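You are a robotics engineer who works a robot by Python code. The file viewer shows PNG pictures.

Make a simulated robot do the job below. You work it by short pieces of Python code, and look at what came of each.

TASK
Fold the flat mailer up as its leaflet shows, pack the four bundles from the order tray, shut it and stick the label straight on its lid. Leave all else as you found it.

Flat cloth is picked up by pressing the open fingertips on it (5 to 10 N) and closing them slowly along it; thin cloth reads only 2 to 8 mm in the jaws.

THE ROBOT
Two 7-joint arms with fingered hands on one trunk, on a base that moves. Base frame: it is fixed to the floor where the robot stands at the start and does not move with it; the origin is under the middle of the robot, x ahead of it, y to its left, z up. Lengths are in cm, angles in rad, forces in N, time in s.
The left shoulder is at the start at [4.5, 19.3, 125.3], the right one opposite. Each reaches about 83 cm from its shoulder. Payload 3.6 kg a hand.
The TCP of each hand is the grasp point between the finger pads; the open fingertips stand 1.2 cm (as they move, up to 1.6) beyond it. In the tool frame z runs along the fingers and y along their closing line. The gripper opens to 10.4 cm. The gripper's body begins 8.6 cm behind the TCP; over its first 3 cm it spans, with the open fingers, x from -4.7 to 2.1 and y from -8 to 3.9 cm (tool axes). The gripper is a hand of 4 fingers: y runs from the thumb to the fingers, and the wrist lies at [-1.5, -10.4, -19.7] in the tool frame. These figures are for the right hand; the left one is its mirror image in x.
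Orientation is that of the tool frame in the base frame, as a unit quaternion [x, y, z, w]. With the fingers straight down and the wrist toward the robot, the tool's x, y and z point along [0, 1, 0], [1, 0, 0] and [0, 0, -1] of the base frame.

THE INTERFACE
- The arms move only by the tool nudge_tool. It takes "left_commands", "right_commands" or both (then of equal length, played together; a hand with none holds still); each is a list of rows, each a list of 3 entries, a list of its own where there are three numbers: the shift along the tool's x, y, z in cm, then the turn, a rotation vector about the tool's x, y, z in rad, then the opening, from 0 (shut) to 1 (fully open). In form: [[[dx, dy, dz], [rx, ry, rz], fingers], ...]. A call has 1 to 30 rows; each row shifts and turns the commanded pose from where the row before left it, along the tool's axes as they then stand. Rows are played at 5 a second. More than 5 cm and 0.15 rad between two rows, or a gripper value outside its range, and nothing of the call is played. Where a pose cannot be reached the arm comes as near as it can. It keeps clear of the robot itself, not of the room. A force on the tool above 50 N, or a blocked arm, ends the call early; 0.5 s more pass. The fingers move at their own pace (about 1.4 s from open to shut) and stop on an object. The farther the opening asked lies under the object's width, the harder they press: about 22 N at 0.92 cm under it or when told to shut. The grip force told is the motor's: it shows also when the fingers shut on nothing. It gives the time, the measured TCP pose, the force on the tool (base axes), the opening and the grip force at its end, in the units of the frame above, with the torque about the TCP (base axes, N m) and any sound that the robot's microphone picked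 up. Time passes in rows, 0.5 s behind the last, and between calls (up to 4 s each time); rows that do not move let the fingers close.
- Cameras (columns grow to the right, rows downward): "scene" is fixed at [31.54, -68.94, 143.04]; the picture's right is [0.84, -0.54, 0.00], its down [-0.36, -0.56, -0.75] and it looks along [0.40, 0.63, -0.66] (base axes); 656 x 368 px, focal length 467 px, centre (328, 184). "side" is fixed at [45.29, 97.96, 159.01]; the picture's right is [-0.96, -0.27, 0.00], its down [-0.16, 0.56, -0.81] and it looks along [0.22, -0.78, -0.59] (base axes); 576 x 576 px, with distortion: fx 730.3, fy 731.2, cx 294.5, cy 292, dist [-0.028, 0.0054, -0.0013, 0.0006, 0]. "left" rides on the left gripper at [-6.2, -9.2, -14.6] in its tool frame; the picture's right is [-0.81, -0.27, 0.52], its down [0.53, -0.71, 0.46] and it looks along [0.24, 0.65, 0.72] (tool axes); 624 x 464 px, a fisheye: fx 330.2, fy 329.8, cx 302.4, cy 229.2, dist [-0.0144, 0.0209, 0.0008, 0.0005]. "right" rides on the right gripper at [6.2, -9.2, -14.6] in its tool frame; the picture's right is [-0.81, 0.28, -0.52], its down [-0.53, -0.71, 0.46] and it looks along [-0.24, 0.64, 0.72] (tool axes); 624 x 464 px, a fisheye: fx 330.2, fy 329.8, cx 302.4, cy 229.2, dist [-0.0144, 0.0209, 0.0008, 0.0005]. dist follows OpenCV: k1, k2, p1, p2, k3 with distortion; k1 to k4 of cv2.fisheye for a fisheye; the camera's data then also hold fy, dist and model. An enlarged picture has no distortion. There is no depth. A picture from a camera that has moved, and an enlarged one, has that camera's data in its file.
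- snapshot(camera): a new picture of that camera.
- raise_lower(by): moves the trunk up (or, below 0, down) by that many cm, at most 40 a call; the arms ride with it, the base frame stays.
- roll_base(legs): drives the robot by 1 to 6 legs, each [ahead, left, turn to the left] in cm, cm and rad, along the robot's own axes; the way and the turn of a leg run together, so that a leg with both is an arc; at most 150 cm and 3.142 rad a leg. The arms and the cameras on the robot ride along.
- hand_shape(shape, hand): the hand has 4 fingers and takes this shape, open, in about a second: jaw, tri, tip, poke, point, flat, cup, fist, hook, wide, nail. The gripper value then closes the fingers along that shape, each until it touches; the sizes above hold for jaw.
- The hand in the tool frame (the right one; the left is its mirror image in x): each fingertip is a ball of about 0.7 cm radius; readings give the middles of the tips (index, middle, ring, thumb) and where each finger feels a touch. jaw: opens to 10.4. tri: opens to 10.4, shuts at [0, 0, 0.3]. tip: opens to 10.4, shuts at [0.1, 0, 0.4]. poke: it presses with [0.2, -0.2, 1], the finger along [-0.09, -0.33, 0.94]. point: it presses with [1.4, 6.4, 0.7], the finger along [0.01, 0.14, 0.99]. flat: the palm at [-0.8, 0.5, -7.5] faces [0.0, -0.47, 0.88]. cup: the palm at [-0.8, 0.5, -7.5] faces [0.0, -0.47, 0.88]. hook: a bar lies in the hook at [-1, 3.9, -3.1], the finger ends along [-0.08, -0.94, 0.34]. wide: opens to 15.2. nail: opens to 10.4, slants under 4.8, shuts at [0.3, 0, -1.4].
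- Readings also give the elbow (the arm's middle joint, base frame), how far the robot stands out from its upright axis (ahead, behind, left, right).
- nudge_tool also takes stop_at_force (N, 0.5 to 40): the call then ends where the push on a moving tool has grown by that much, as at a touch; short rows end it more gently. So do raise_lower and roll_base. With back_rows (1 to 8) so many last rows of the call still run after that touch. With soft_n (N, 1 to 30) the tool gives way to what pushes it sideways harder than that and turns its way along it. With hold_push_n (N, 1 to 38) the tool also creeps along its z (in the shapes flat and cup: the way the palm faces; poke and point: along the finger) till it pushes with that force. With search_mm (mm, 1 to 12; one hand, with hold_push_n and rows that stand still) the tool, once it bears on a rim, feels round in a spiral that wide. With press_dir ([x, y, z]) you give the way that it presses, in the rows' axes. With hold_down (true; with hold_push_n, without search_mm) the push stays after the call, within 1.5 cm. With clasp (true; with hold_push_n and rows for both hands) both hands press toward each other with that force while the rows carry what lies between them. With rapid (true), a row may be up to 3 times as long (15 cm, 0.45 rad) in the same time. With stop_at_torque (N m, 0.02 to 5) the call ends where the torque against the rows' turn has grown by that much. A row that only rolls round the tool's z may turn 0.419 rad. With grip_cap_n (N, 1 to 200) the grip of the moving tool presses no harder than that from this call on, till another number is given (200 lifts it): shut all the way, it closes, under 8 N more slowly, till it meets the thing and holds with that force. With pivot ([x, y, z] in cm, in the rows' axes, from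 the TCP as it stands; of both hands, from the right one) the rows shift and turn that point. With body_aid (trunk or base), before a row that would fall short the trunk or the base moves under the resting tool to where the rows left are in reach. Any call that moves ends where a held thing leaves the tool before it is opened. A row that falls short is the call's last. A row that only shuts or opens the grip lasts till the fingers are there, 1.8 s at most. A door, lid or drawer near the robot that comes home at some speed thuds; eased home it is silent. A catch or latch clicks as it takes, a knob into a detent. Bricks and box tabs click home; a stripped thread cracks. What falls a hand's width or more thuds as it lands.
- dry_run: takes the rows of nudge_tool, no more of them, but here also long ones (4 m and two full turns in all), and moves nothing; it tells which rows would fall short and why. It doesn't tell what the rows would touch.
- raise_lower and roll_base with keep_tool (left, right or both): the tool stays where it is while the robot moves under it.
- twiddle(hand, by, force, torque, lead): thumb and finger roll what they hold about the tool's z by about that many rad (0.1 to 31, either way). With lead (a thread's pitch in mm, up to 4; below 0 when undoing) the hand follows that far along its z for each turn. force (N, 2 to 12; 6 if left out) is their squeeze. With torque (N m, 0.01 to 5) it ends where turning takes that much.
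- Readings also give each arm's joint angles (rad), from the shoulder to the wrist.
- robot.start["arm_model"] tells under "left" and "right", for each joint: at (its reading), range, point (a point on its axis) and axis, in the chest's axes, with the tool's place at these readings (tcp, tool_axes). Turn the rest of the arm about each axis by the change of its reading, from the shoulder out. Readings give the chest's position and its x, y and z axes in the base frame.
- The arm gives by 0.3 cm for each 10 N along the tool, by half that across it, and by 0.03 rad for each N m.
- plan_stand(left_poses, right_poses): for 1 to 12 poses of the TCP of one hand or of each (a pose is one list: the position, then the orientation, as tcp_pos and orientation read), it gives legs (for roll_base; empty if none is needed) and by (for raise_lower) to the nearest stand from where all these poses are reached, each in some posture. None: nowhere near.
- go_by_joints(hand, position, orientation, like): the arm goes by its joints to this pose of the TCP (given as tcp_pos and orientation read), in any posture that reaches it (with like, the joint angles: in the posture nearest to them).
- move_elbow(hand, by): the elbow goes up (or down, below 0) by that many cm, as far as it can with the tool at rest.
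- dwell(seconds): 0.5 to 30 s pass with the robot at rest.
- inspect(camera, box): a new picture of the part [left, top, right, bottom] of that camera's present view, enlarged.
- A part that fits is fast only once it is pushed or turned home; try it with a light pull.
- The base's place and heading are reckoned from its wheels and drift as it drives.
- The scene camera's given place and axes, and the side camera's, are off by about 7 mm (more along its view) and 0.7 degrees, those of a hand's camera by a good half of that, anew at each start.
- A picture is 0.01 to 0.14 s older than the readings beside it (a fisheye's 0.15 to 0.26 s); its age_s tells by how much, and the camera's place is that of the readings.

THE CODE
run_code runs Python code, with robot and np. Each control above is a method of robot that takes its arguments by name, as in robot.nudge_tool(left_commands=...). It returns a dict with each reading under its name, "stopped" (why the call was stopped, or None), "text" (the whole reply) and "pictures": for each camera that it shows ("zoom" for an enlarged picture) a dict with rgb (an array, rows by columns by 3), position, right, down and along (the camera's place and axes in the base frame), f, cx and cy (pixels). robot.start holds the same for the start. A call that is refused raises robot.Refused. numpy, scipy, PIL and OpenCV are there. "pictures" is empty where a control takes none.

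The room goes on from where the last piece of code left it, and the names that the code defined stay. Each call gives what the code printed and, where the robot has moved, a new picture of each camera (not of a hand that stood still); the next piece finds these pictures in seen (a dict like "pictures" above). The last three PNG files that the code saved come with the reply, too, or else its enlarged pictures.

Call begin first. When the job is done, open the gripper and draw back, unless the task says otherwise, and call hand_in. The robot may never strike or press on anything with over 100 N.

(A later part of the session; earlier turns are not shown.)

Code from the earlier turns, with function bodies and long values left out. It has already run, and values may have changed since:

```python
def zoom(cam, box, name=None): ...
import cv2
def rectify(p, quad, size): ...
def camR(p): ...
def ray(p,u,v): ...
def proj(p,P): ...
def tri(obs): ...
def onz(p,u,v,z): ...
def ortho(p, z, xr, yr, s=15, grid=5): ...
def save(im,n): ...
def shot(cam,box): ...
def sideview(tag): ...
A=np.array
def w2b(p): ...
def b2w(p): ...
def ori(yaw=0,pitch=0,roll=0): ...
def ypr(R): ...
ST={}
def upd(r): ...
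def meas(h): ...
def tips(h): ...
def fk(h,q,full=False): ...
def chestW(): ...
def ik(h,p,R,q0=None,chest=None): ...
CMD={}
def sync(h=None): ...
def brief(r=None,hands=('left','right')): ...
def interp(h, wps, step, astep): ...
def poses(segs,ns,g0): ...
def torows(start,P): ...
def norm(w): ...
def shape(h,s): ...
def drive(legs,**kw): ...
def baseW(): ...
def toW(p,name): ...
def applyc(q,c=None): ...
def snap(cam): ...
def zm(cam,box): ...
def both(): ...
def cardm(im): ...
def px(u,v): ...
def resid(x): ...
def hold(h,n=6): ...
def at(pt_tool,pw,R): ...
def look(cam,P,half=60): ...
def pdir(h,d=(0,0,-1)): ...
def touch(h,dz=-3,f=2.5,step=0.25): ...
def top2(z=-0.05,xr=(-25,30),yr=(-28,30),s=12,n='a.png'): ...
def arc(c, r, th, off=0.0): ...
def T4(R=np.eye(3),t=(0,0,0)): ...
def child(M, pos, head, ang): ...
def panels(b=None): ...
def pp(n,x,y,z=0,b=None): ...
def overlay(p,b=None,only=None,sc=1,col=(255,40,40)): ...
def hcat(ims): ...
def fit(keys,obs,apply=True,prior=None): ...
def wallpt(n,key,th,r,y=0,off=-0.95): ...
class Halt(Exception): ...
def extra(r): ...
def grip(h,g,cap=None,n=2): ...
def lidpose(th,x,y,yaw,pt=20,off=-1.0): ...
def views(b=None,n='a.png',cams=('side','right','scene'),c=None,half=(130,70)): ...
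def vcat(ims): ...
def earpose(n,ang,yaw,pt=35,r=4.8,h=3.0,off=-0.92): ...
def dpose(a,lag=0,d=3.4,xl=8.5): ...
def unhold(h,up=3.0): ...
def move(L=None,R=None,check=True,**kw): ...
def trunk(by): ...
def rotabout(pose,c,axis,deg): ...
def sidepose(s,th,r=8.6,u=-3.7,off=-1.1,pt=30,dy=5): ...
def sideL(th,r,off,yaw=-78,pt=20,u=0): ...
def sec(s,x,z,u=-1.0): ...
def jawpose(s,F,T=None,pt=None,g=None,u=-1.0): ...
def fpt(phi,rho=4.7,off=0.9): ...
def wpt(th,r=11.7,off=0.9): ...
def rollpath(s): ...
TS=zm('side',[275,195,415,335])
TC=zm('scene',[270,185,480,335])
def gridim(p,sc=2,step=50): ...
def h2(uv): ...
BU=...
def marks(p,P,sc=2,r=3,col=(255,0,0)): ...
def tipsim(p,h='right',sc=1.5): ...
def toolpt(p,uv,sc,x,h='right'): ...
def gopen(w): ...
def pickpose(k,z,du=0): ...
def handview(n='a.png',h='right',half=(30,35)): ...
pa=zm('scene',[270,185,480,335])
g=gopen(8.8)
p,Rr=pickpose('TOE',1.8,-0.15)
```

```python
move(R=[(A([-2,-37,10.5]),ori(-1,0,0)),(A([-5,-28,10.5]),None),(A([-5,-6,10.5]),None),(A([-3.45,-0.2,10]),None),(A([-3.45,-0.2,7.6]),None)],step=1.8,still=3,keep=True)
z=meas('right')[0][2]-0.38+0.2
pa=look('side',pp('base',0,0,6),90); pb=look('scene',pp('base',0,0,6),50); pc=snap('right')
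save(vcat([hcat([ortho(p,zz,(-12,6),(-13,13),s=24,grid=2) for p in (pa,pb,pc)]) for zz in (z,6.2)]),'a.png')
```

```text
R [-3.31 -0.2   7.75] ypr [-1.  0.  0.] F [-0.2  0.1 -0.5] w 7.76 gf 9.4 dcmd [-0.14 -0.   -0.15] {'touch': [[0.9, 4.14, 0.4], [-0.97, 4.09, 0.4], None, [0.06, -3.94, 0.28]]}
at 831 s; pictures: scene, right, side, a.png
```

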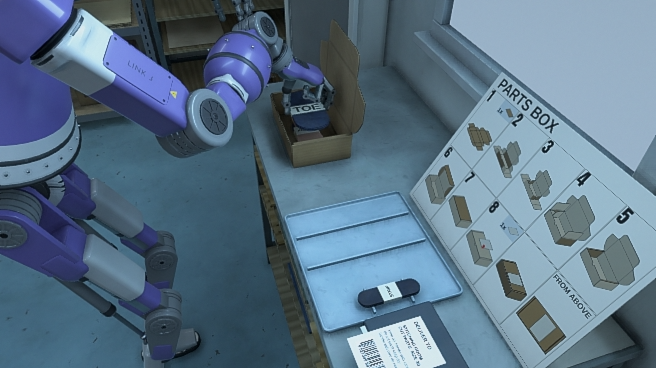

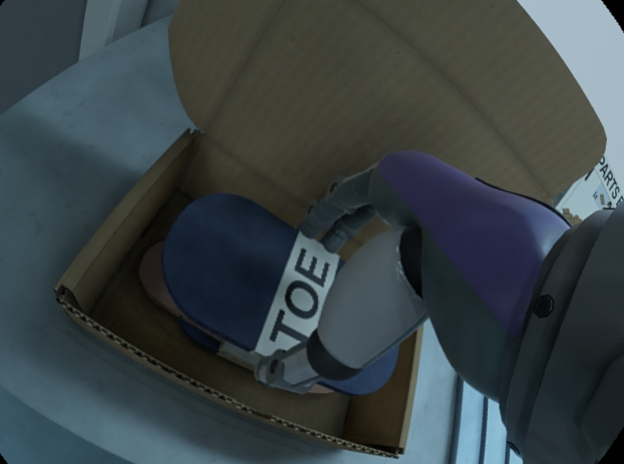

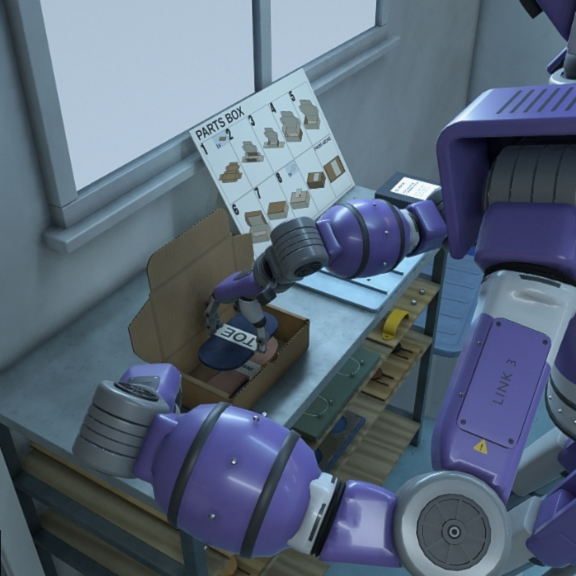

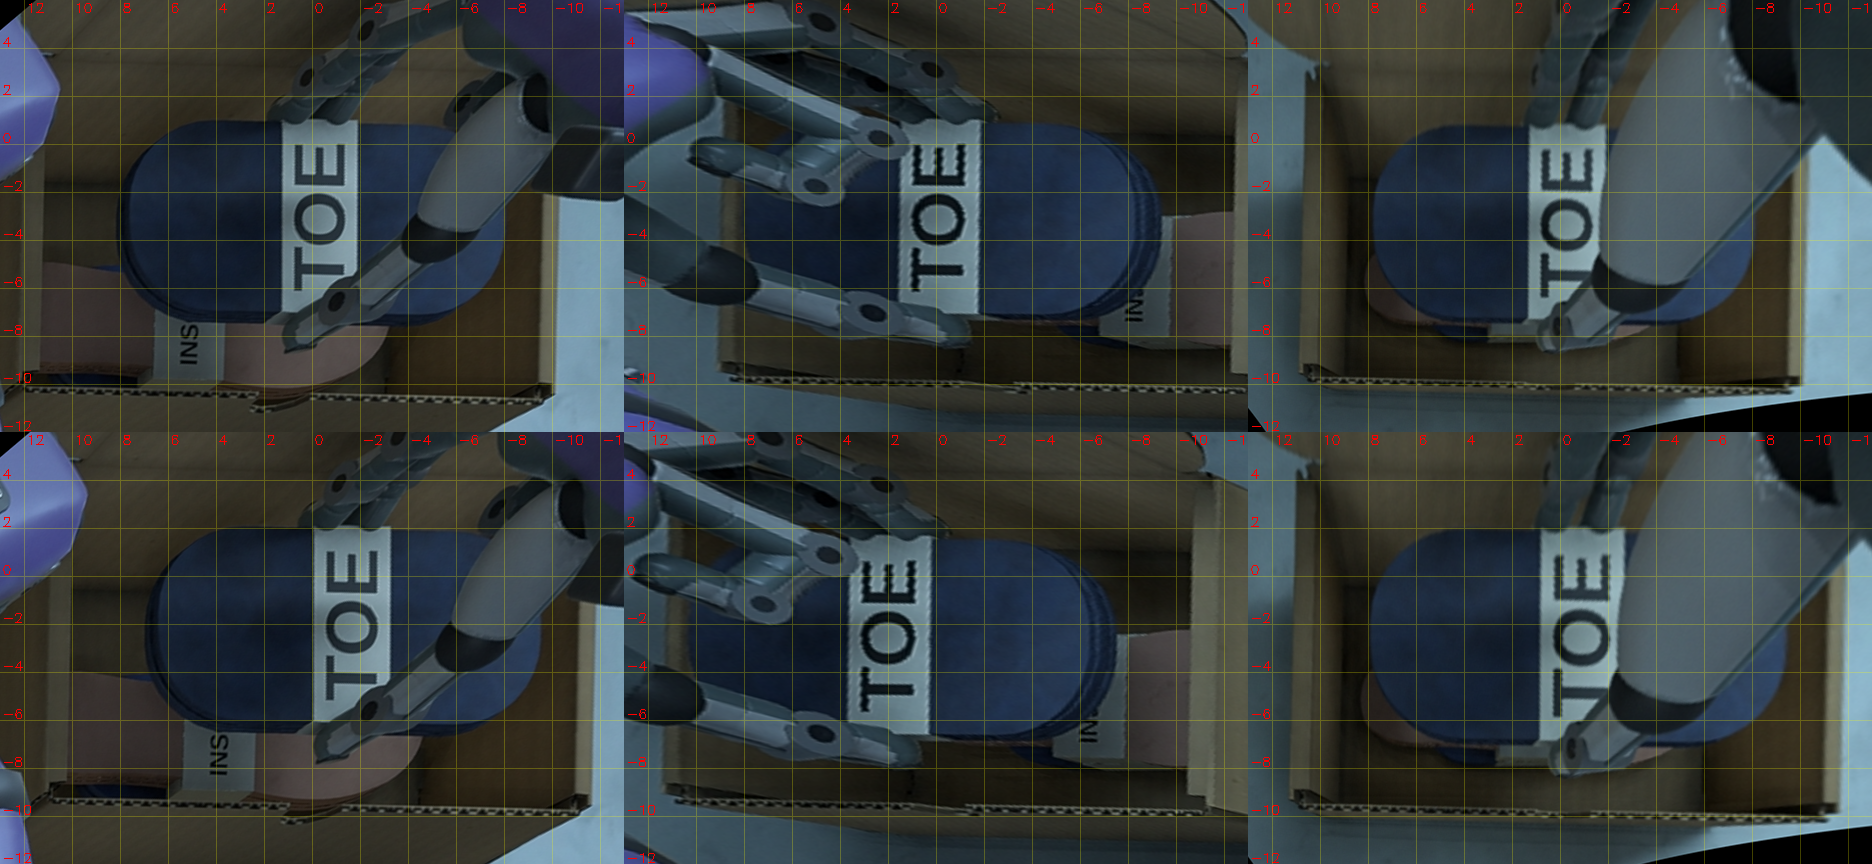

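```python
move(R=(A([-3.4,-0.2,3.5]),None),step=0.7,still=1,keep=True,stop_at_force=2)
r=move(R=(A([-3.4,-0.2,1.6]),None),step=0.2,still=1,keep=True,stop_at_force=1.5)
print(tips('right'))
grip('right',0.83,n=3)
move(R=(A([-3.5,-0.1,10]),None),step=0.9,still=1)
views('none',cams=('side','right','scene'),c=pp('base',0,0,4),half=(100,55))
```

```text
R [-3.17 -0.05  3.75] ypr [-1.  0.  0.] F [-0.  -0.3  0.5] w 7.71 gf 10.0 dcmd [-0.23 -0.15 -0.25] {'touch': [[0.89, 4.07, 0.39], [-0.92, 4.11, 0.35], None, [-0.04, -3.84, 0.29]]}
  >> stopped in row 8 (right hand): the force on the tool changed by as much as was asked; the commanded pose now lies on the row's line, as far along as the tool got
STOPPED: stopped in row 8 (right hand): the force on the tool changed by as much as was asked; the commanded pose now lies on the row's line, as far along as the tool got
R [-3.41 -0.01  2.64] ypr [-1.  0.  0.] F [ 0.5 -0.5  0.4] w 7.71 gf 9.8 dcmd [0. 0. 0.] {'touch': [[0.87, 4.08, 0.42], [-0.91, 4.06, 0.28], None, [-0.01, -3.71, 0.31]]}
[[ 1.16  0.87  2.26]
 [ 1.17 -1.    2.37]
 [-3.82 -2.57  9.11]
 [-7.87  0.09  2.35]]
R [-3.4   0.    2.63] ypr [-1.  0.  0.] F [-0.1  0.2  0.4] w 8.74 gf 0.0 dcmd [-0.01 -0.01  0.01] 
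R [-3.3 -0.2  9.9] ypr [-1.  0.  0.] F [-0.4 -0.1 -0.3] w 8.74 gf 0.0 dcmd [-0.2  0.1  0.1]
at 839 s; pictures: scene, right, side, a.png
```

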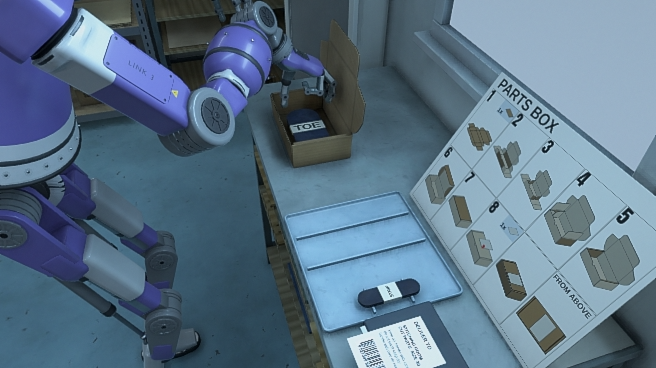

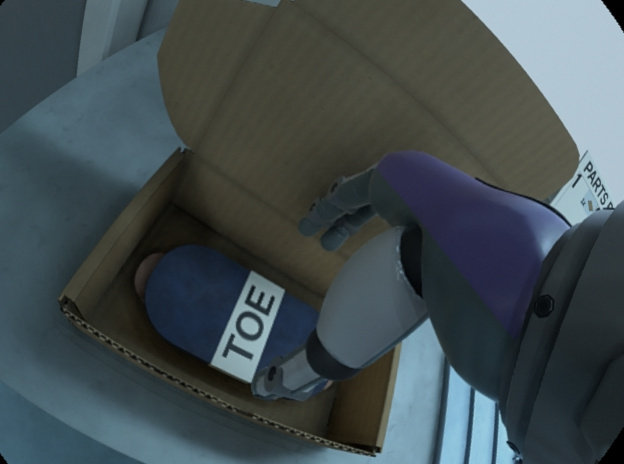

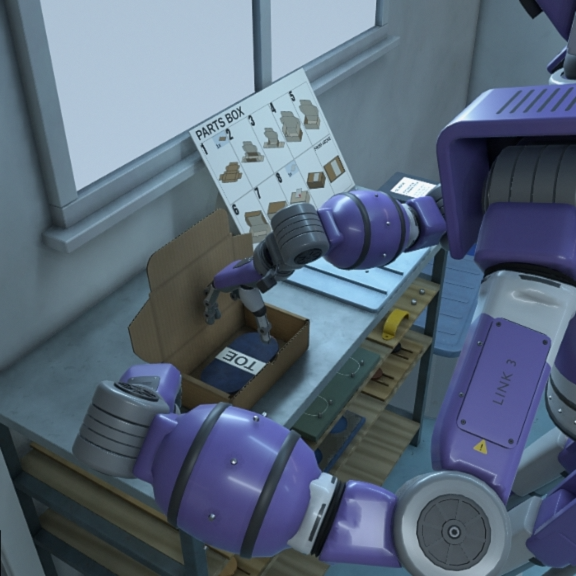

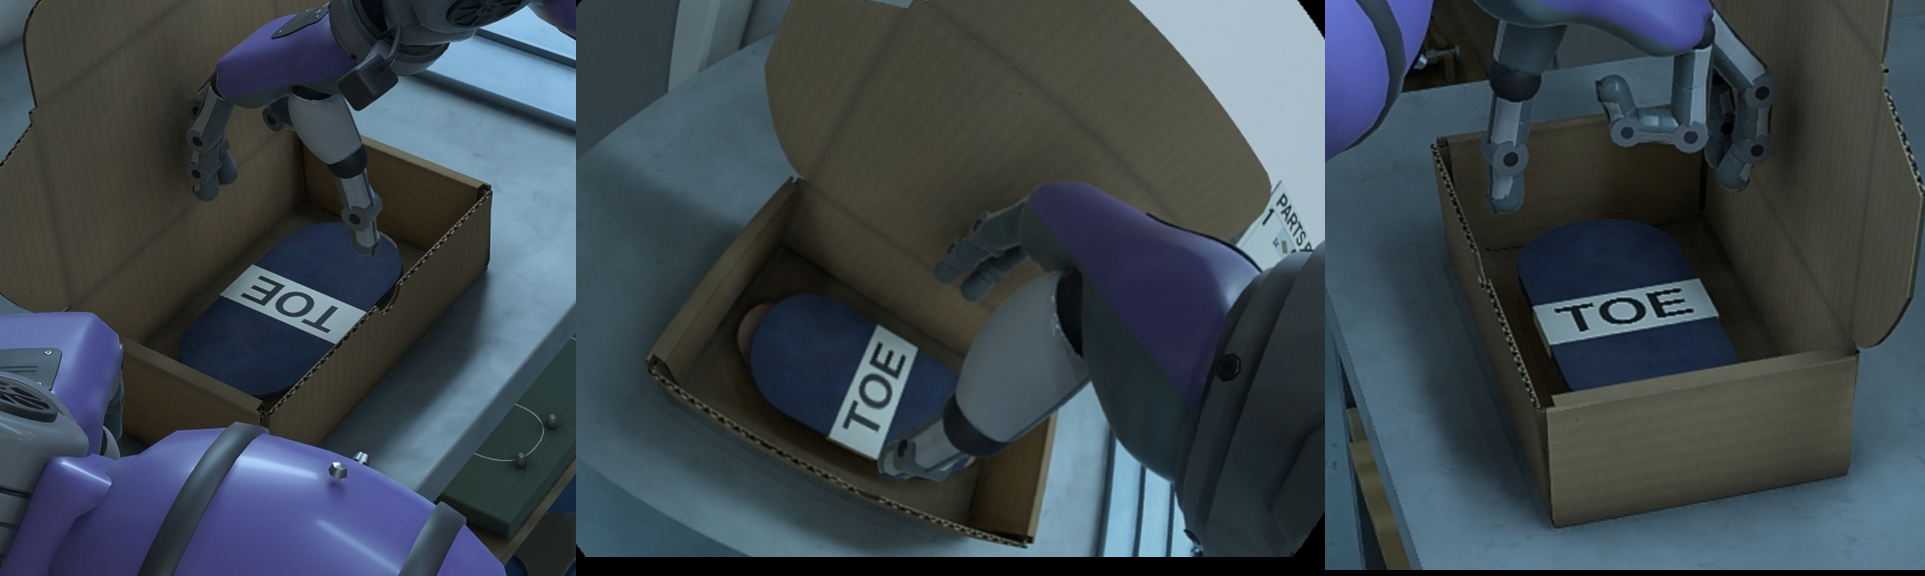

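```python
pa=zm('side',[275,195,415,335]); pb=zm('scene',[270,185,480,335])
save(hcat([ortho(p,1.7,(-17,12),(-58,-24),s=27,grid=2) for p in (pa,pb)]),'a.png')
for yaw in(-90,90):
    p=A([-3.2,-49.8,1.8]); Rr=ori(yaw,0,0)
    move(R=[(A([-5,-18,11]),ori(0,0,0),0.4),(A([-5,-38,11]),ori(yaw/2,0,0),0.4),(p+[0,0,8],Rr,0.4),(p,Rr,0.4)],dry=True)
```

```text
every row is in reach
right fingertips at the last pose, as now bent (base frame): [[64.9, -40.3, 77.9], [63.1, -40.0, 77.9], [63.1, -33.9, 83.9], [66.6, -30.4, 77.9]]
right hand would fall short: row 26, 27, 28 (row 26: the arm is stretched; short by 0.7 cm and 0.0 rad; the last pose is in reach with the trunk moved by -10.0 cm; with body_aid the robot looks for a place from which the rows are in reach)
right fingertips at the last pose, as now bent (base frame): [[65.7, -30.2, 77.8], [67.5, -30.6, 77.8], [67.5, -36.6, 83.9], [63.9, -40.2, 78.0]]
at 839 s; pictures: scene, side, a.png
```

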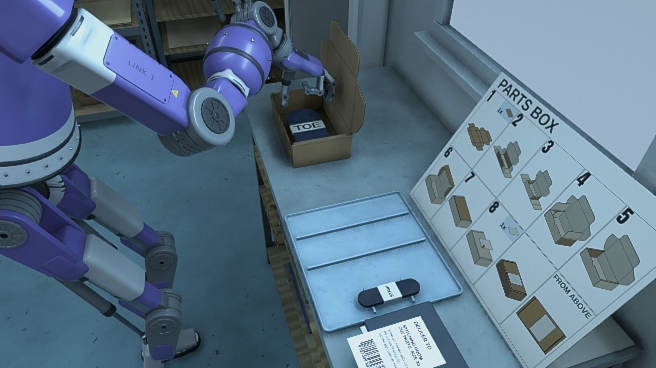

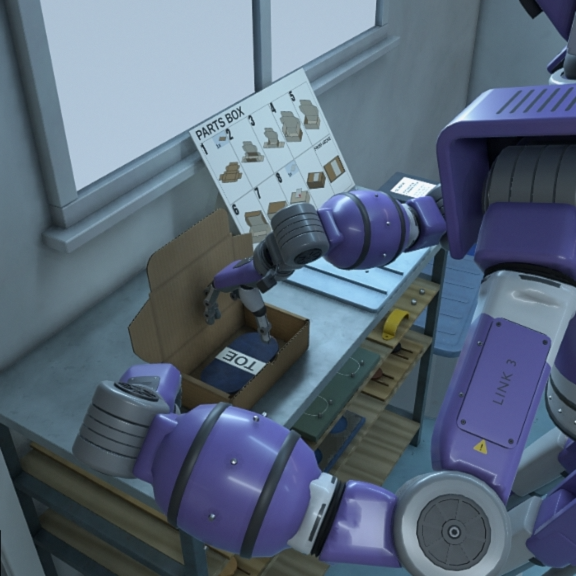

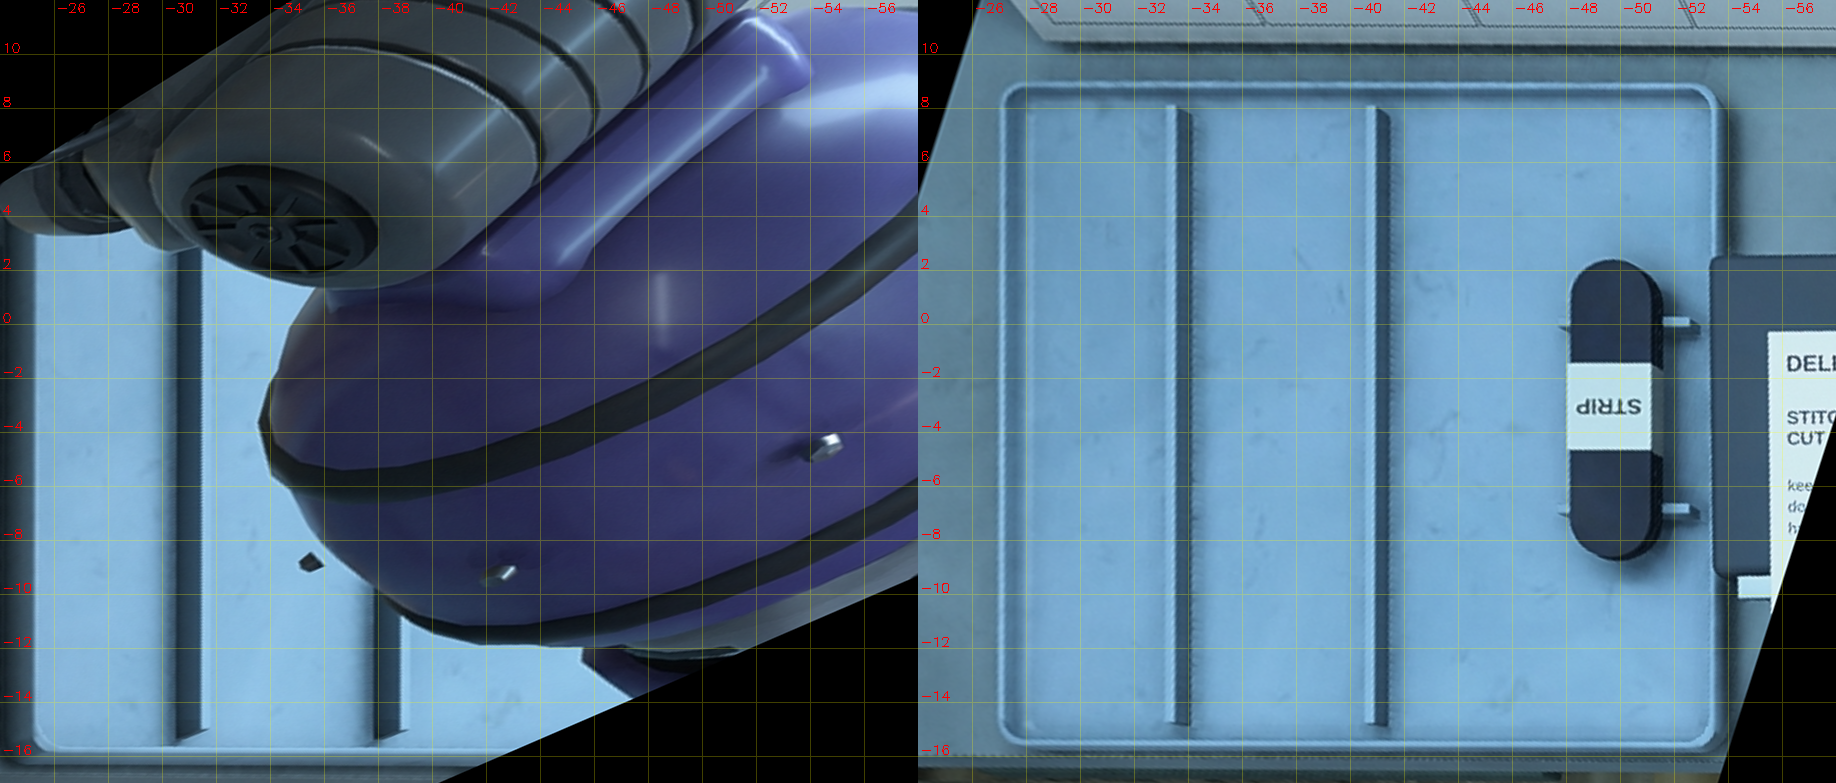

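```python
BU['STRIP'].update(c=(-3.05,-49.62),yaw=-90)
g=gopen(3.9); p,Rr=pickpose('STRIP',1.85,-0.1)
move(R=[(A([-5,-3,10.5]),ori(0,0,0),0.5),(A([-5,-18,11]),ori(0,0,0),g),(A([-5,-36,11]),ori(-50,0,0),g),(p+[0,3,9],Rr,g),(p+[0,0,6],Rr,g),(p+[0,0,1.5],Rr,g)],step=2.2,still=3)
r=move(R=(p,Rr,g),step=0.25,still=2,stop_at_force=2)
print(tips('right'),np.round(ST['right_joint angles'],2))
handview(half=(35,40))
```

```text
R [ -3.1  -49.67   3.45] ypr [-90.   0.  -0.] F [-0.3 -0.   0.1] w 3.8 gf 0.2 dcmd [-0.15  0.05 -0.1 ] 
R [ -3.14 -49.61   2.06] ypr [-90.   0.  -0.] F [ 0.3  0.3 -0.3] w 3.8 gf 0.2 dcmd [-0.11 -0.01 -0.21] 
[[ -2.2  -52.22   1.62]
 [ -4.02 -52.32   1.66]
 [ -5.61 -48.95   7.67]
 [ -3.25 -46.96   1.79]] [ 0.75  0.49 -0.42  1.24 -0.04 -1.63  1.74]
at 849 s; pictures: scene, right, side, a.png
```

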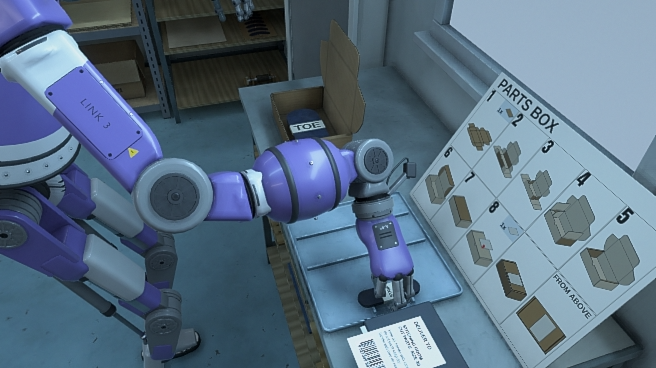

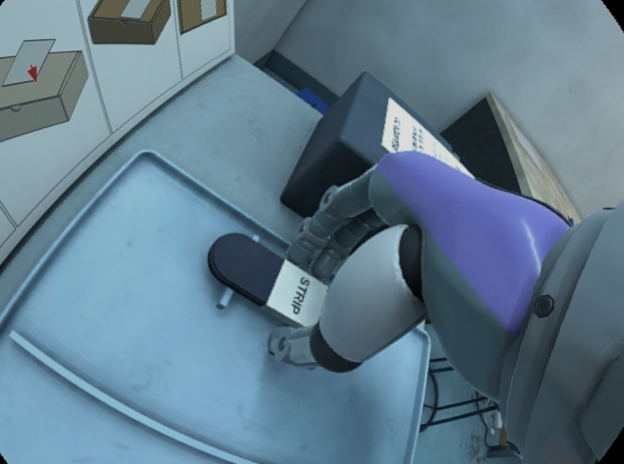

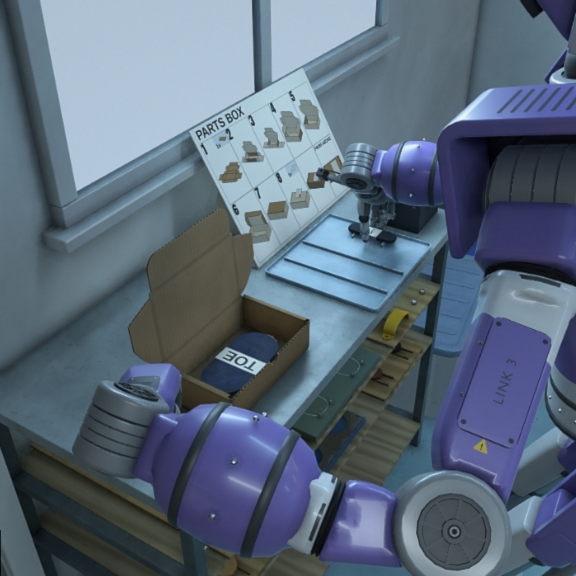

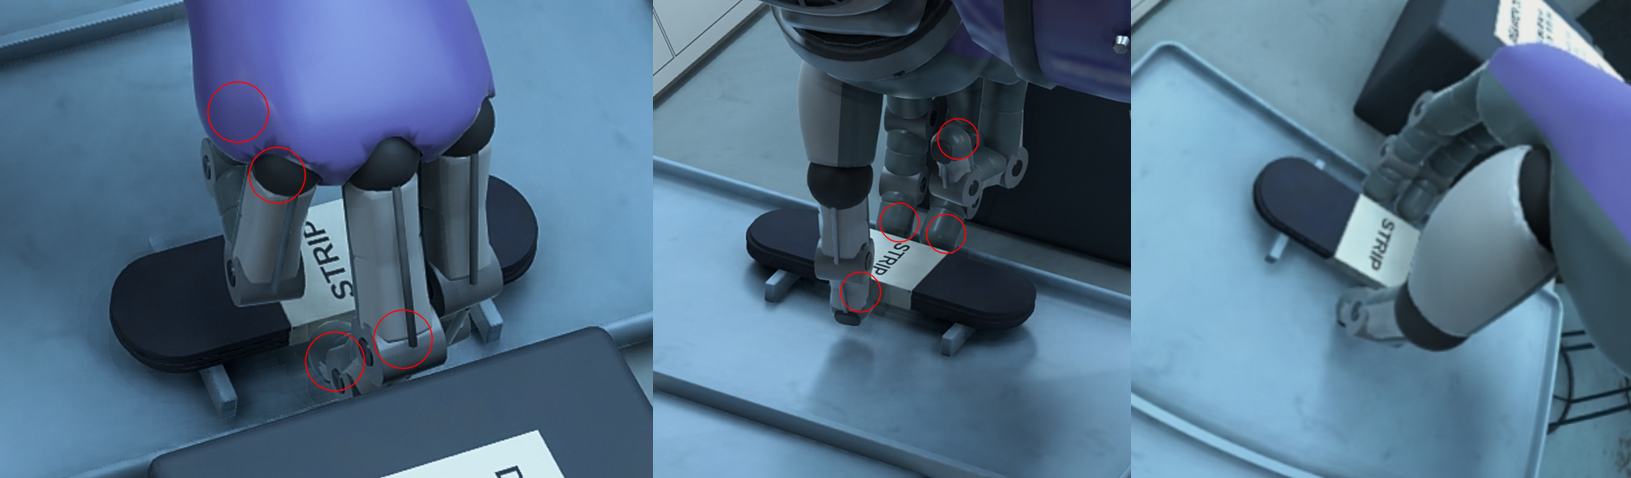

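```python
move(R=(CMD['right'][0]+[0,0,-0.28],None),step=0.15,still=2,keep=True,stop_at_force=1.5)
print(tips('right'))
grip('right',0.05,cap=10,n=5)
move(R=(CMD['right'][0]+[0,0.3,3],None),step=0.6,still=2,keep=True)
handview(half=(35,40))
```

```text
R [ -3.08 -49.54   1.79] ypr [-90.   0.  -0.] F [-0.   0.1  0.1] w 3.8 gf 0.1 dcmd [-0.17 -0.08 -0.22] 
[[ -2.14 -52.15   1.35]
 [ -3.96 -52.25   1.39]
 [ -5.57 -48.89   7.39]
 [ -3.19 -46.89   1.52]]
R [ -3.13 -49.63   1.76] ypr [-90.   0.  -0.] F [-0.2 -0.   0.6] w 2.49 gf 9.7 dcmd [-0.12  0.01 -0.19] {'touch': [[0.91, 1.36, 0.36], [-0.89, 1.52, 0.25], None, [-0.03, -1.52, 0.29]]}
R [ -3.11 -49.34   4.74] ypr [-90.   0.  -0.] F [-0.3  0.  -0.1] w 2.49 gf 9.6 dcmd [-0.14  0.02 -0.17] {'touch': [[0.94, 1.35, 0.39], [-0.89, 1.51, 0.29], None, [0.01, -1.48, 0.31]]}
at 853 s; pictures: scene, right, side, a.png
```

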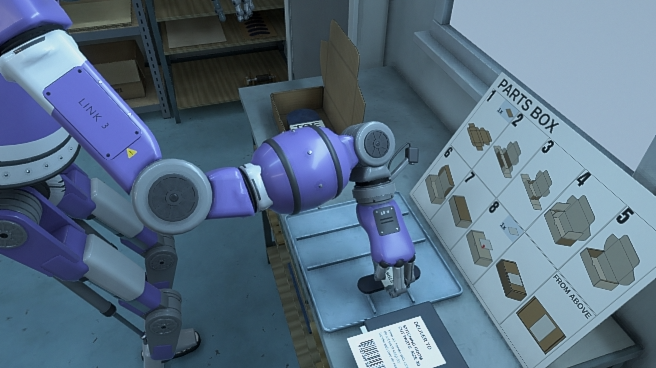

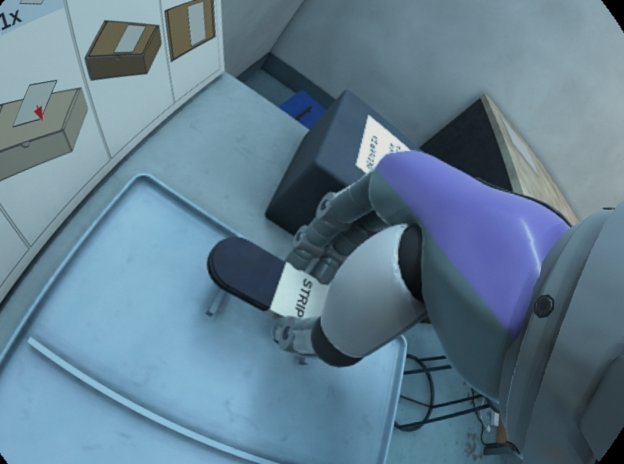

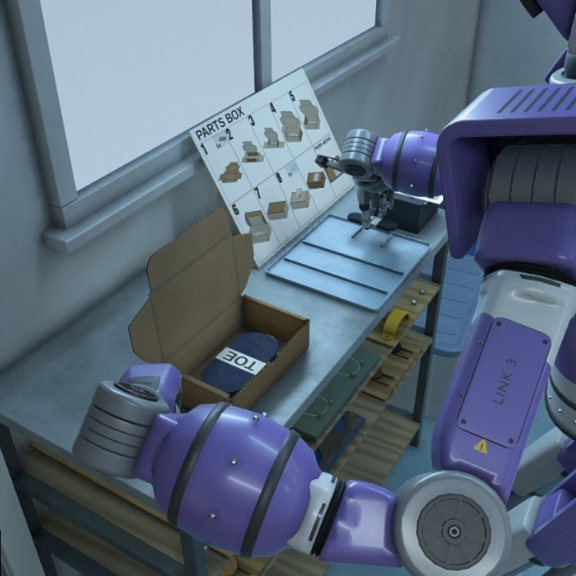

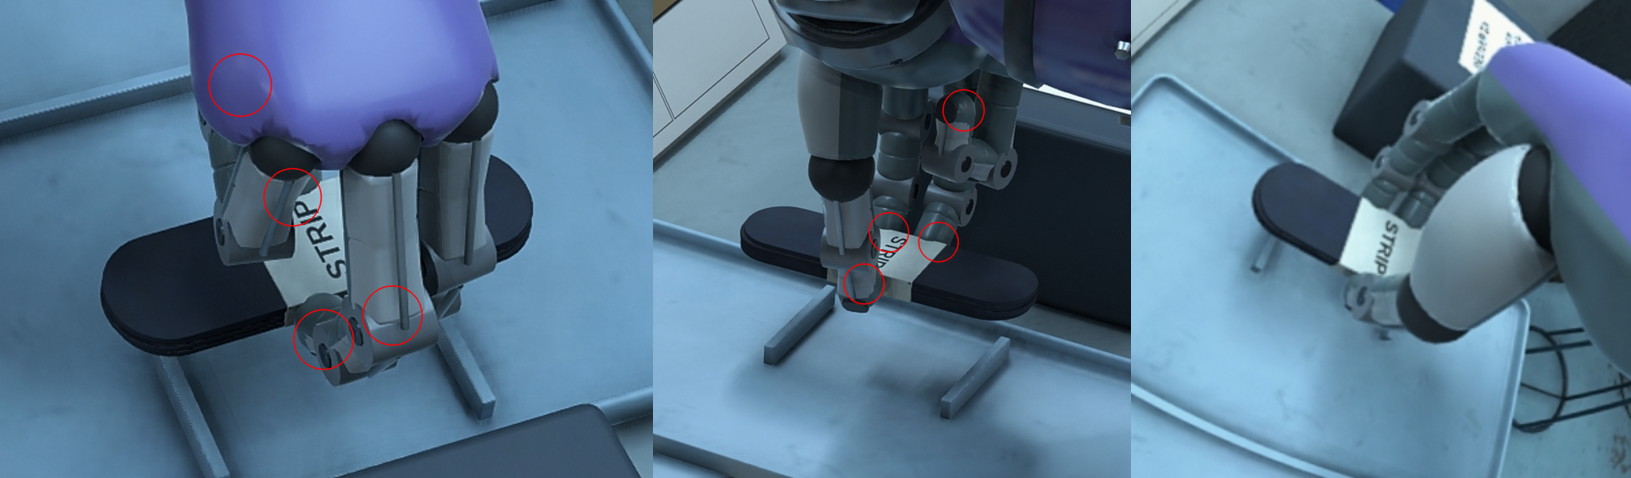

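```python
pz=zm('right',[0,0,240,180]); save(cv2.resize(pz['rgb'],None,fx=2,fy=2,interpolation=cv2.INTER_CUBIC),'b.png')
# flat view of the leaflet from the scene camera
ps=zm('scene',[440,230,610,368])
o=A([11.55,-36.2,0.9]); ex=A([0,-1,0.]); ey=A([26.07-11.55,0,26.47-0.9]); ey/=np.linalg.norm(ey)
S=50; xs=np.arange(6,33,1/S); ys=np.arange(14,-1,-1/S); X,Y=np.meshgrid(xs,ys); P=o+X.ravel()[:,None]*ex+Y.ravel()[:,None]*ey
uv=proj(ps,P).astype(np.float32); save(cv2.remap(ps['rgb'],uv[:,0].reshape(X.shape),uv[:,1].reshape(X.shape),cv2.INTER_CUBIC),'c.png')
move(R=[(A([-4,-46,11]),ori(-90,0,0)),(A([-5,-36,11]),ori(-50,0,0)),(A([-5,-22,11]),ori(0,0,0)),(A([-4,-5,10.5]),None),(A([-3.2,-0.1,9]),None),(A([-3.2,-0.1,4.6]),None)],step=1.8,still=2,keep=True)
r=move(R=(A([-3.2,-0.1,2.6]),None),step=0.2,still=1,keep=True,stop_at_force=1.5)
print(tips('right'))
grip('right',0.4,n=3)
move(R=(A([-3.6,-0.1,10]),None),step=1.2,still=1)
views('none',cams=('side','right','scene'),c=pp('base',0,0,4),half=(100,55))
```

```text
R [-3.07  0.14  4.61] ypr [ 0.  0. -0.] F [ 0.5  0.1 -0.6] w 2.4 gf 10.0 dcmd [-0.13 -0.24 -0.01] {'touch': [[1.03, 1.43, 0.52], [-0.86, 1.46, 0.29], None, [-0.09, -1.43, 0.3]]}
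  >> stopped in row 7 (right hand): the force on the tool changed by as much as was asked; the commanded pose now lies on the row's line, as far along as the tool got
STOPPED: stopped in row 7 (right hand): the force on the tool changed by as much as was asked; the commanded pose now lies on the row's line, as far along as the tool got
R [-3.09 -0.17  3.67] ypr [ 0.  0. -0.] F [ 0.3 -0.7  0.7] w 2.44 gf 9.5 dcmd [0. 0. 0.] {'touch': [[0.84, 1.38, 0.53], [-0.95, 1.47, 0.26], None, [-0.1, -1.52, 0.26]]}
[[-1.3   0.76  3.32]
 [-1.08 -1.12  3.4 ]
 [-3.6  -2.68 10.24]
 [-5.2  -0.17  3.45]]
R [-3.09 -0.18  3.64] ypr [ 0.  0. -0.] F [ 0.  -0.   0.7] w 4.35 gf 0.1 dcmd [-0.    0.01  0.03] 
R [-3.55  0.04 10.09] ypr [ 0.  0. -0.] F [0.7 0.3 0.7] w 4.28 gf 0.0 dcmd [-0.05 -0.14 -0.09]
at 867 s; pictures: scene, right, side, b.png, c.png, a.png
```

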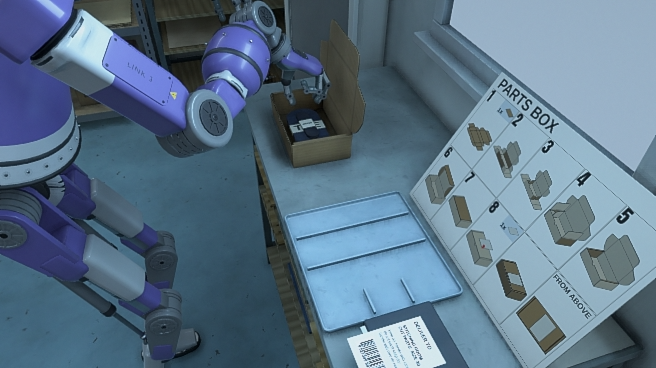

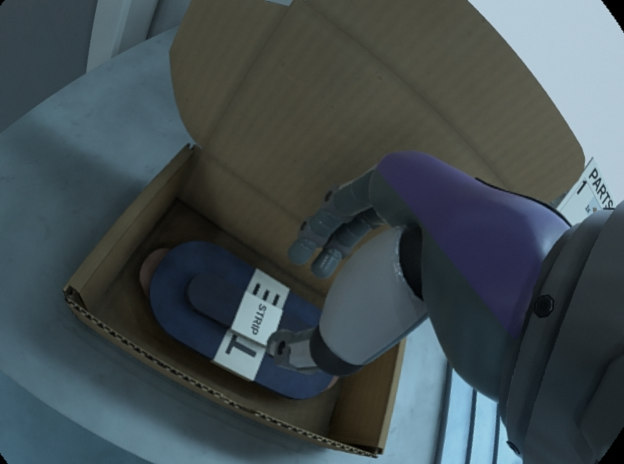

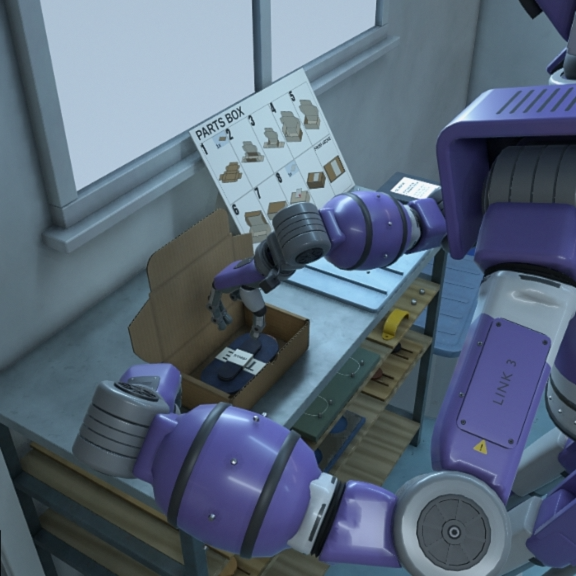

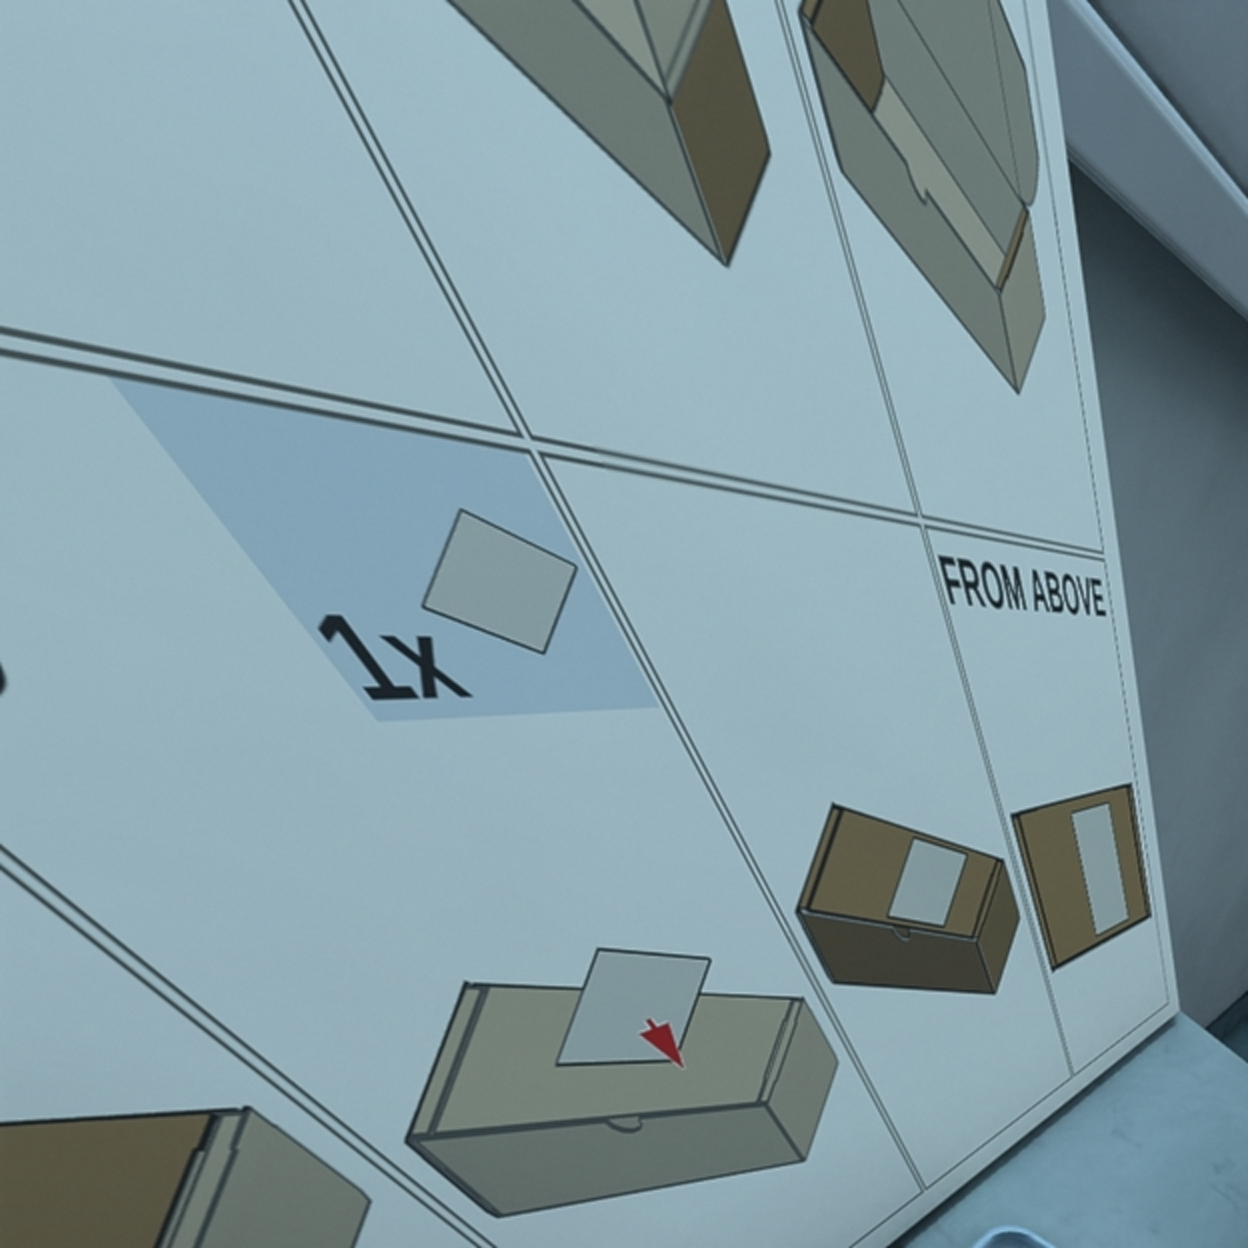

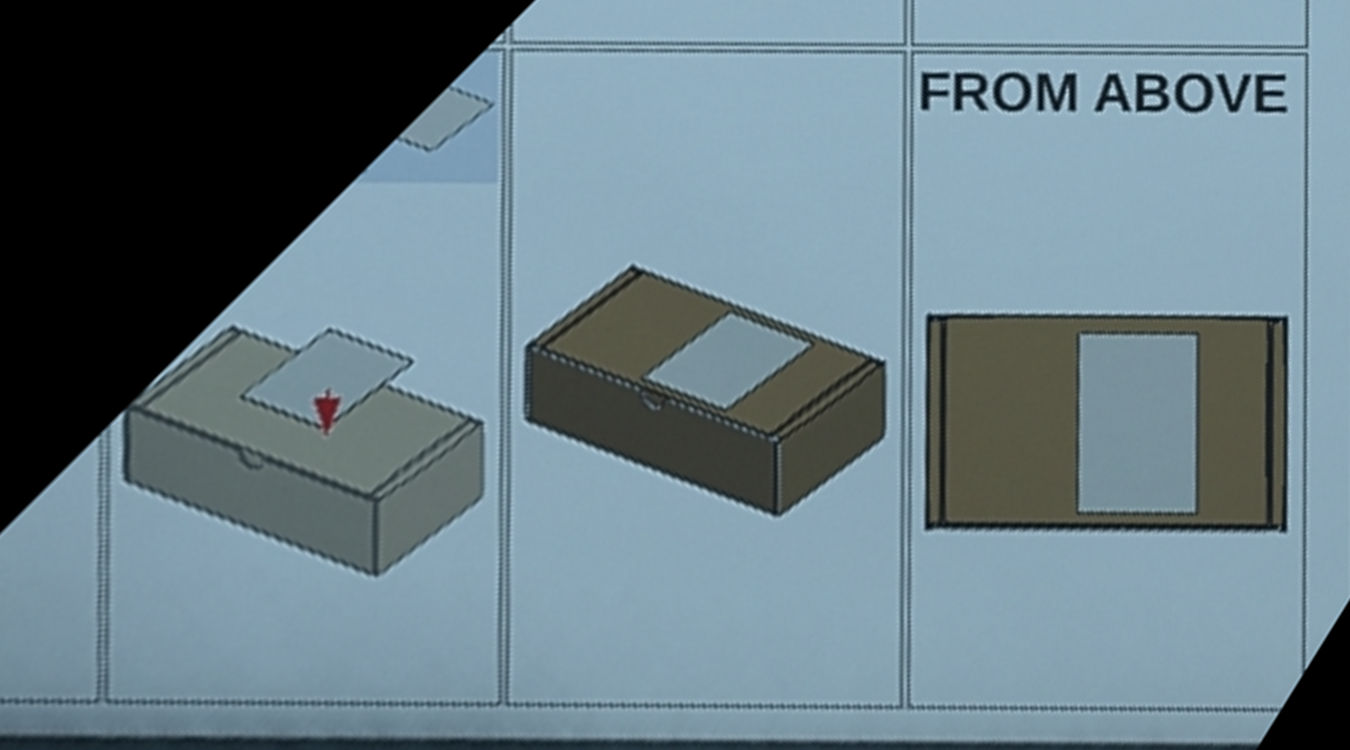

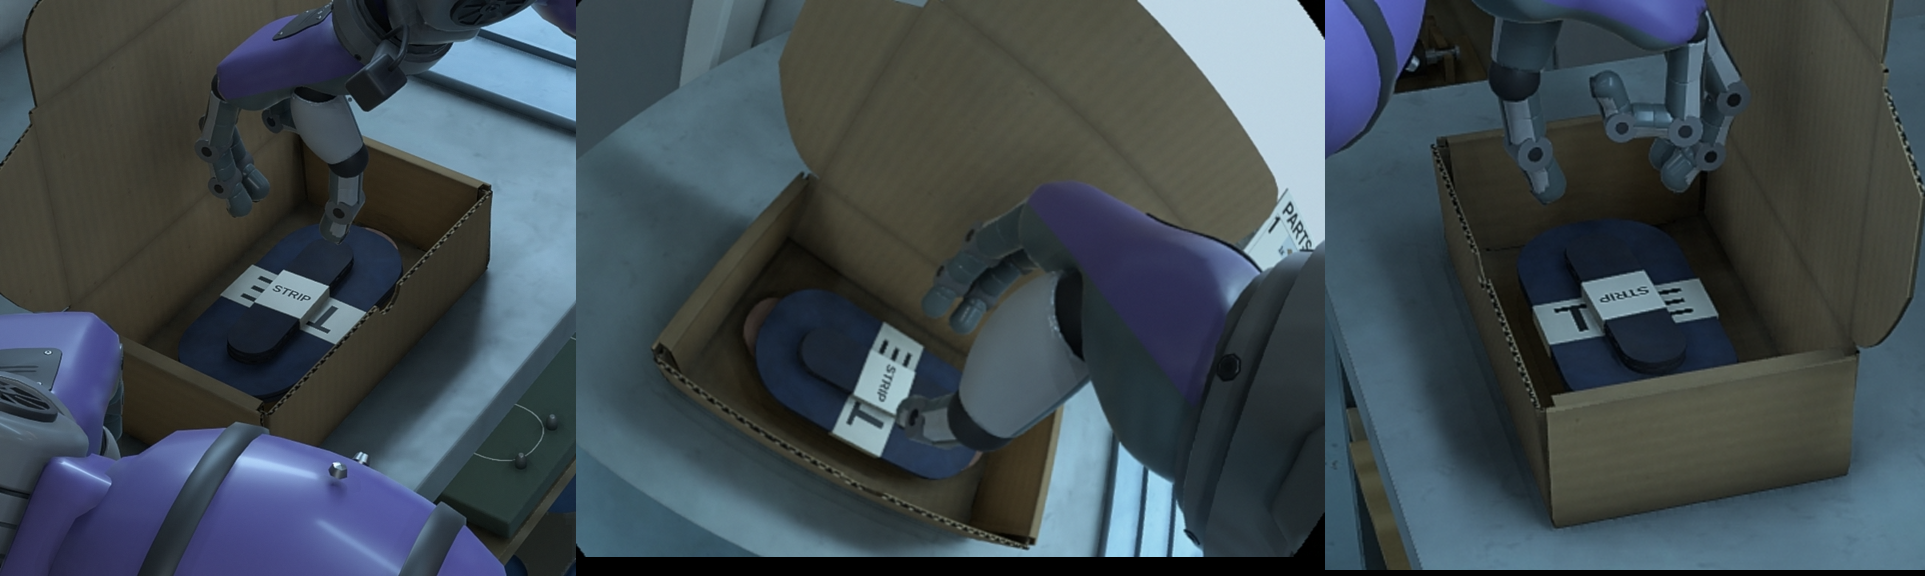

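```python
move(R=[(A([-6,-6,11]),ori(0,0,0),0.6),(A([-9,-22,10]),ori(0,5,0),0.6),(A([-14,-39,7]),ori(0,12,0),0.6)],step=2.5,still=2)
pa=zm('side',[275,195,415,335]); pb=zm('scene',[270,185,480,335])
save(vcat([hcat([ortho(p,0.8,(-18,-12),(-56,-24),s=29,grid=1) for p in ps_]) for ps_ in((TS,TC),(pa,pb))]+[hcat([ortho(p,0.8,(7,13),(-56,-24),s=29,grid=1) for p in ps_]) for ps_ in((TS,TC),(pa,pb))]),'a.png')
```

```text
R [-14.11 -38.86   6.98] ypr [-0. 12. -0.] F [-0.3 -0.   0.2] w 6.0 gf 0.1 dcmd [ 0.11 -0.14  0.02]
at 871 s; pictures: scene, right, side, a.png
```

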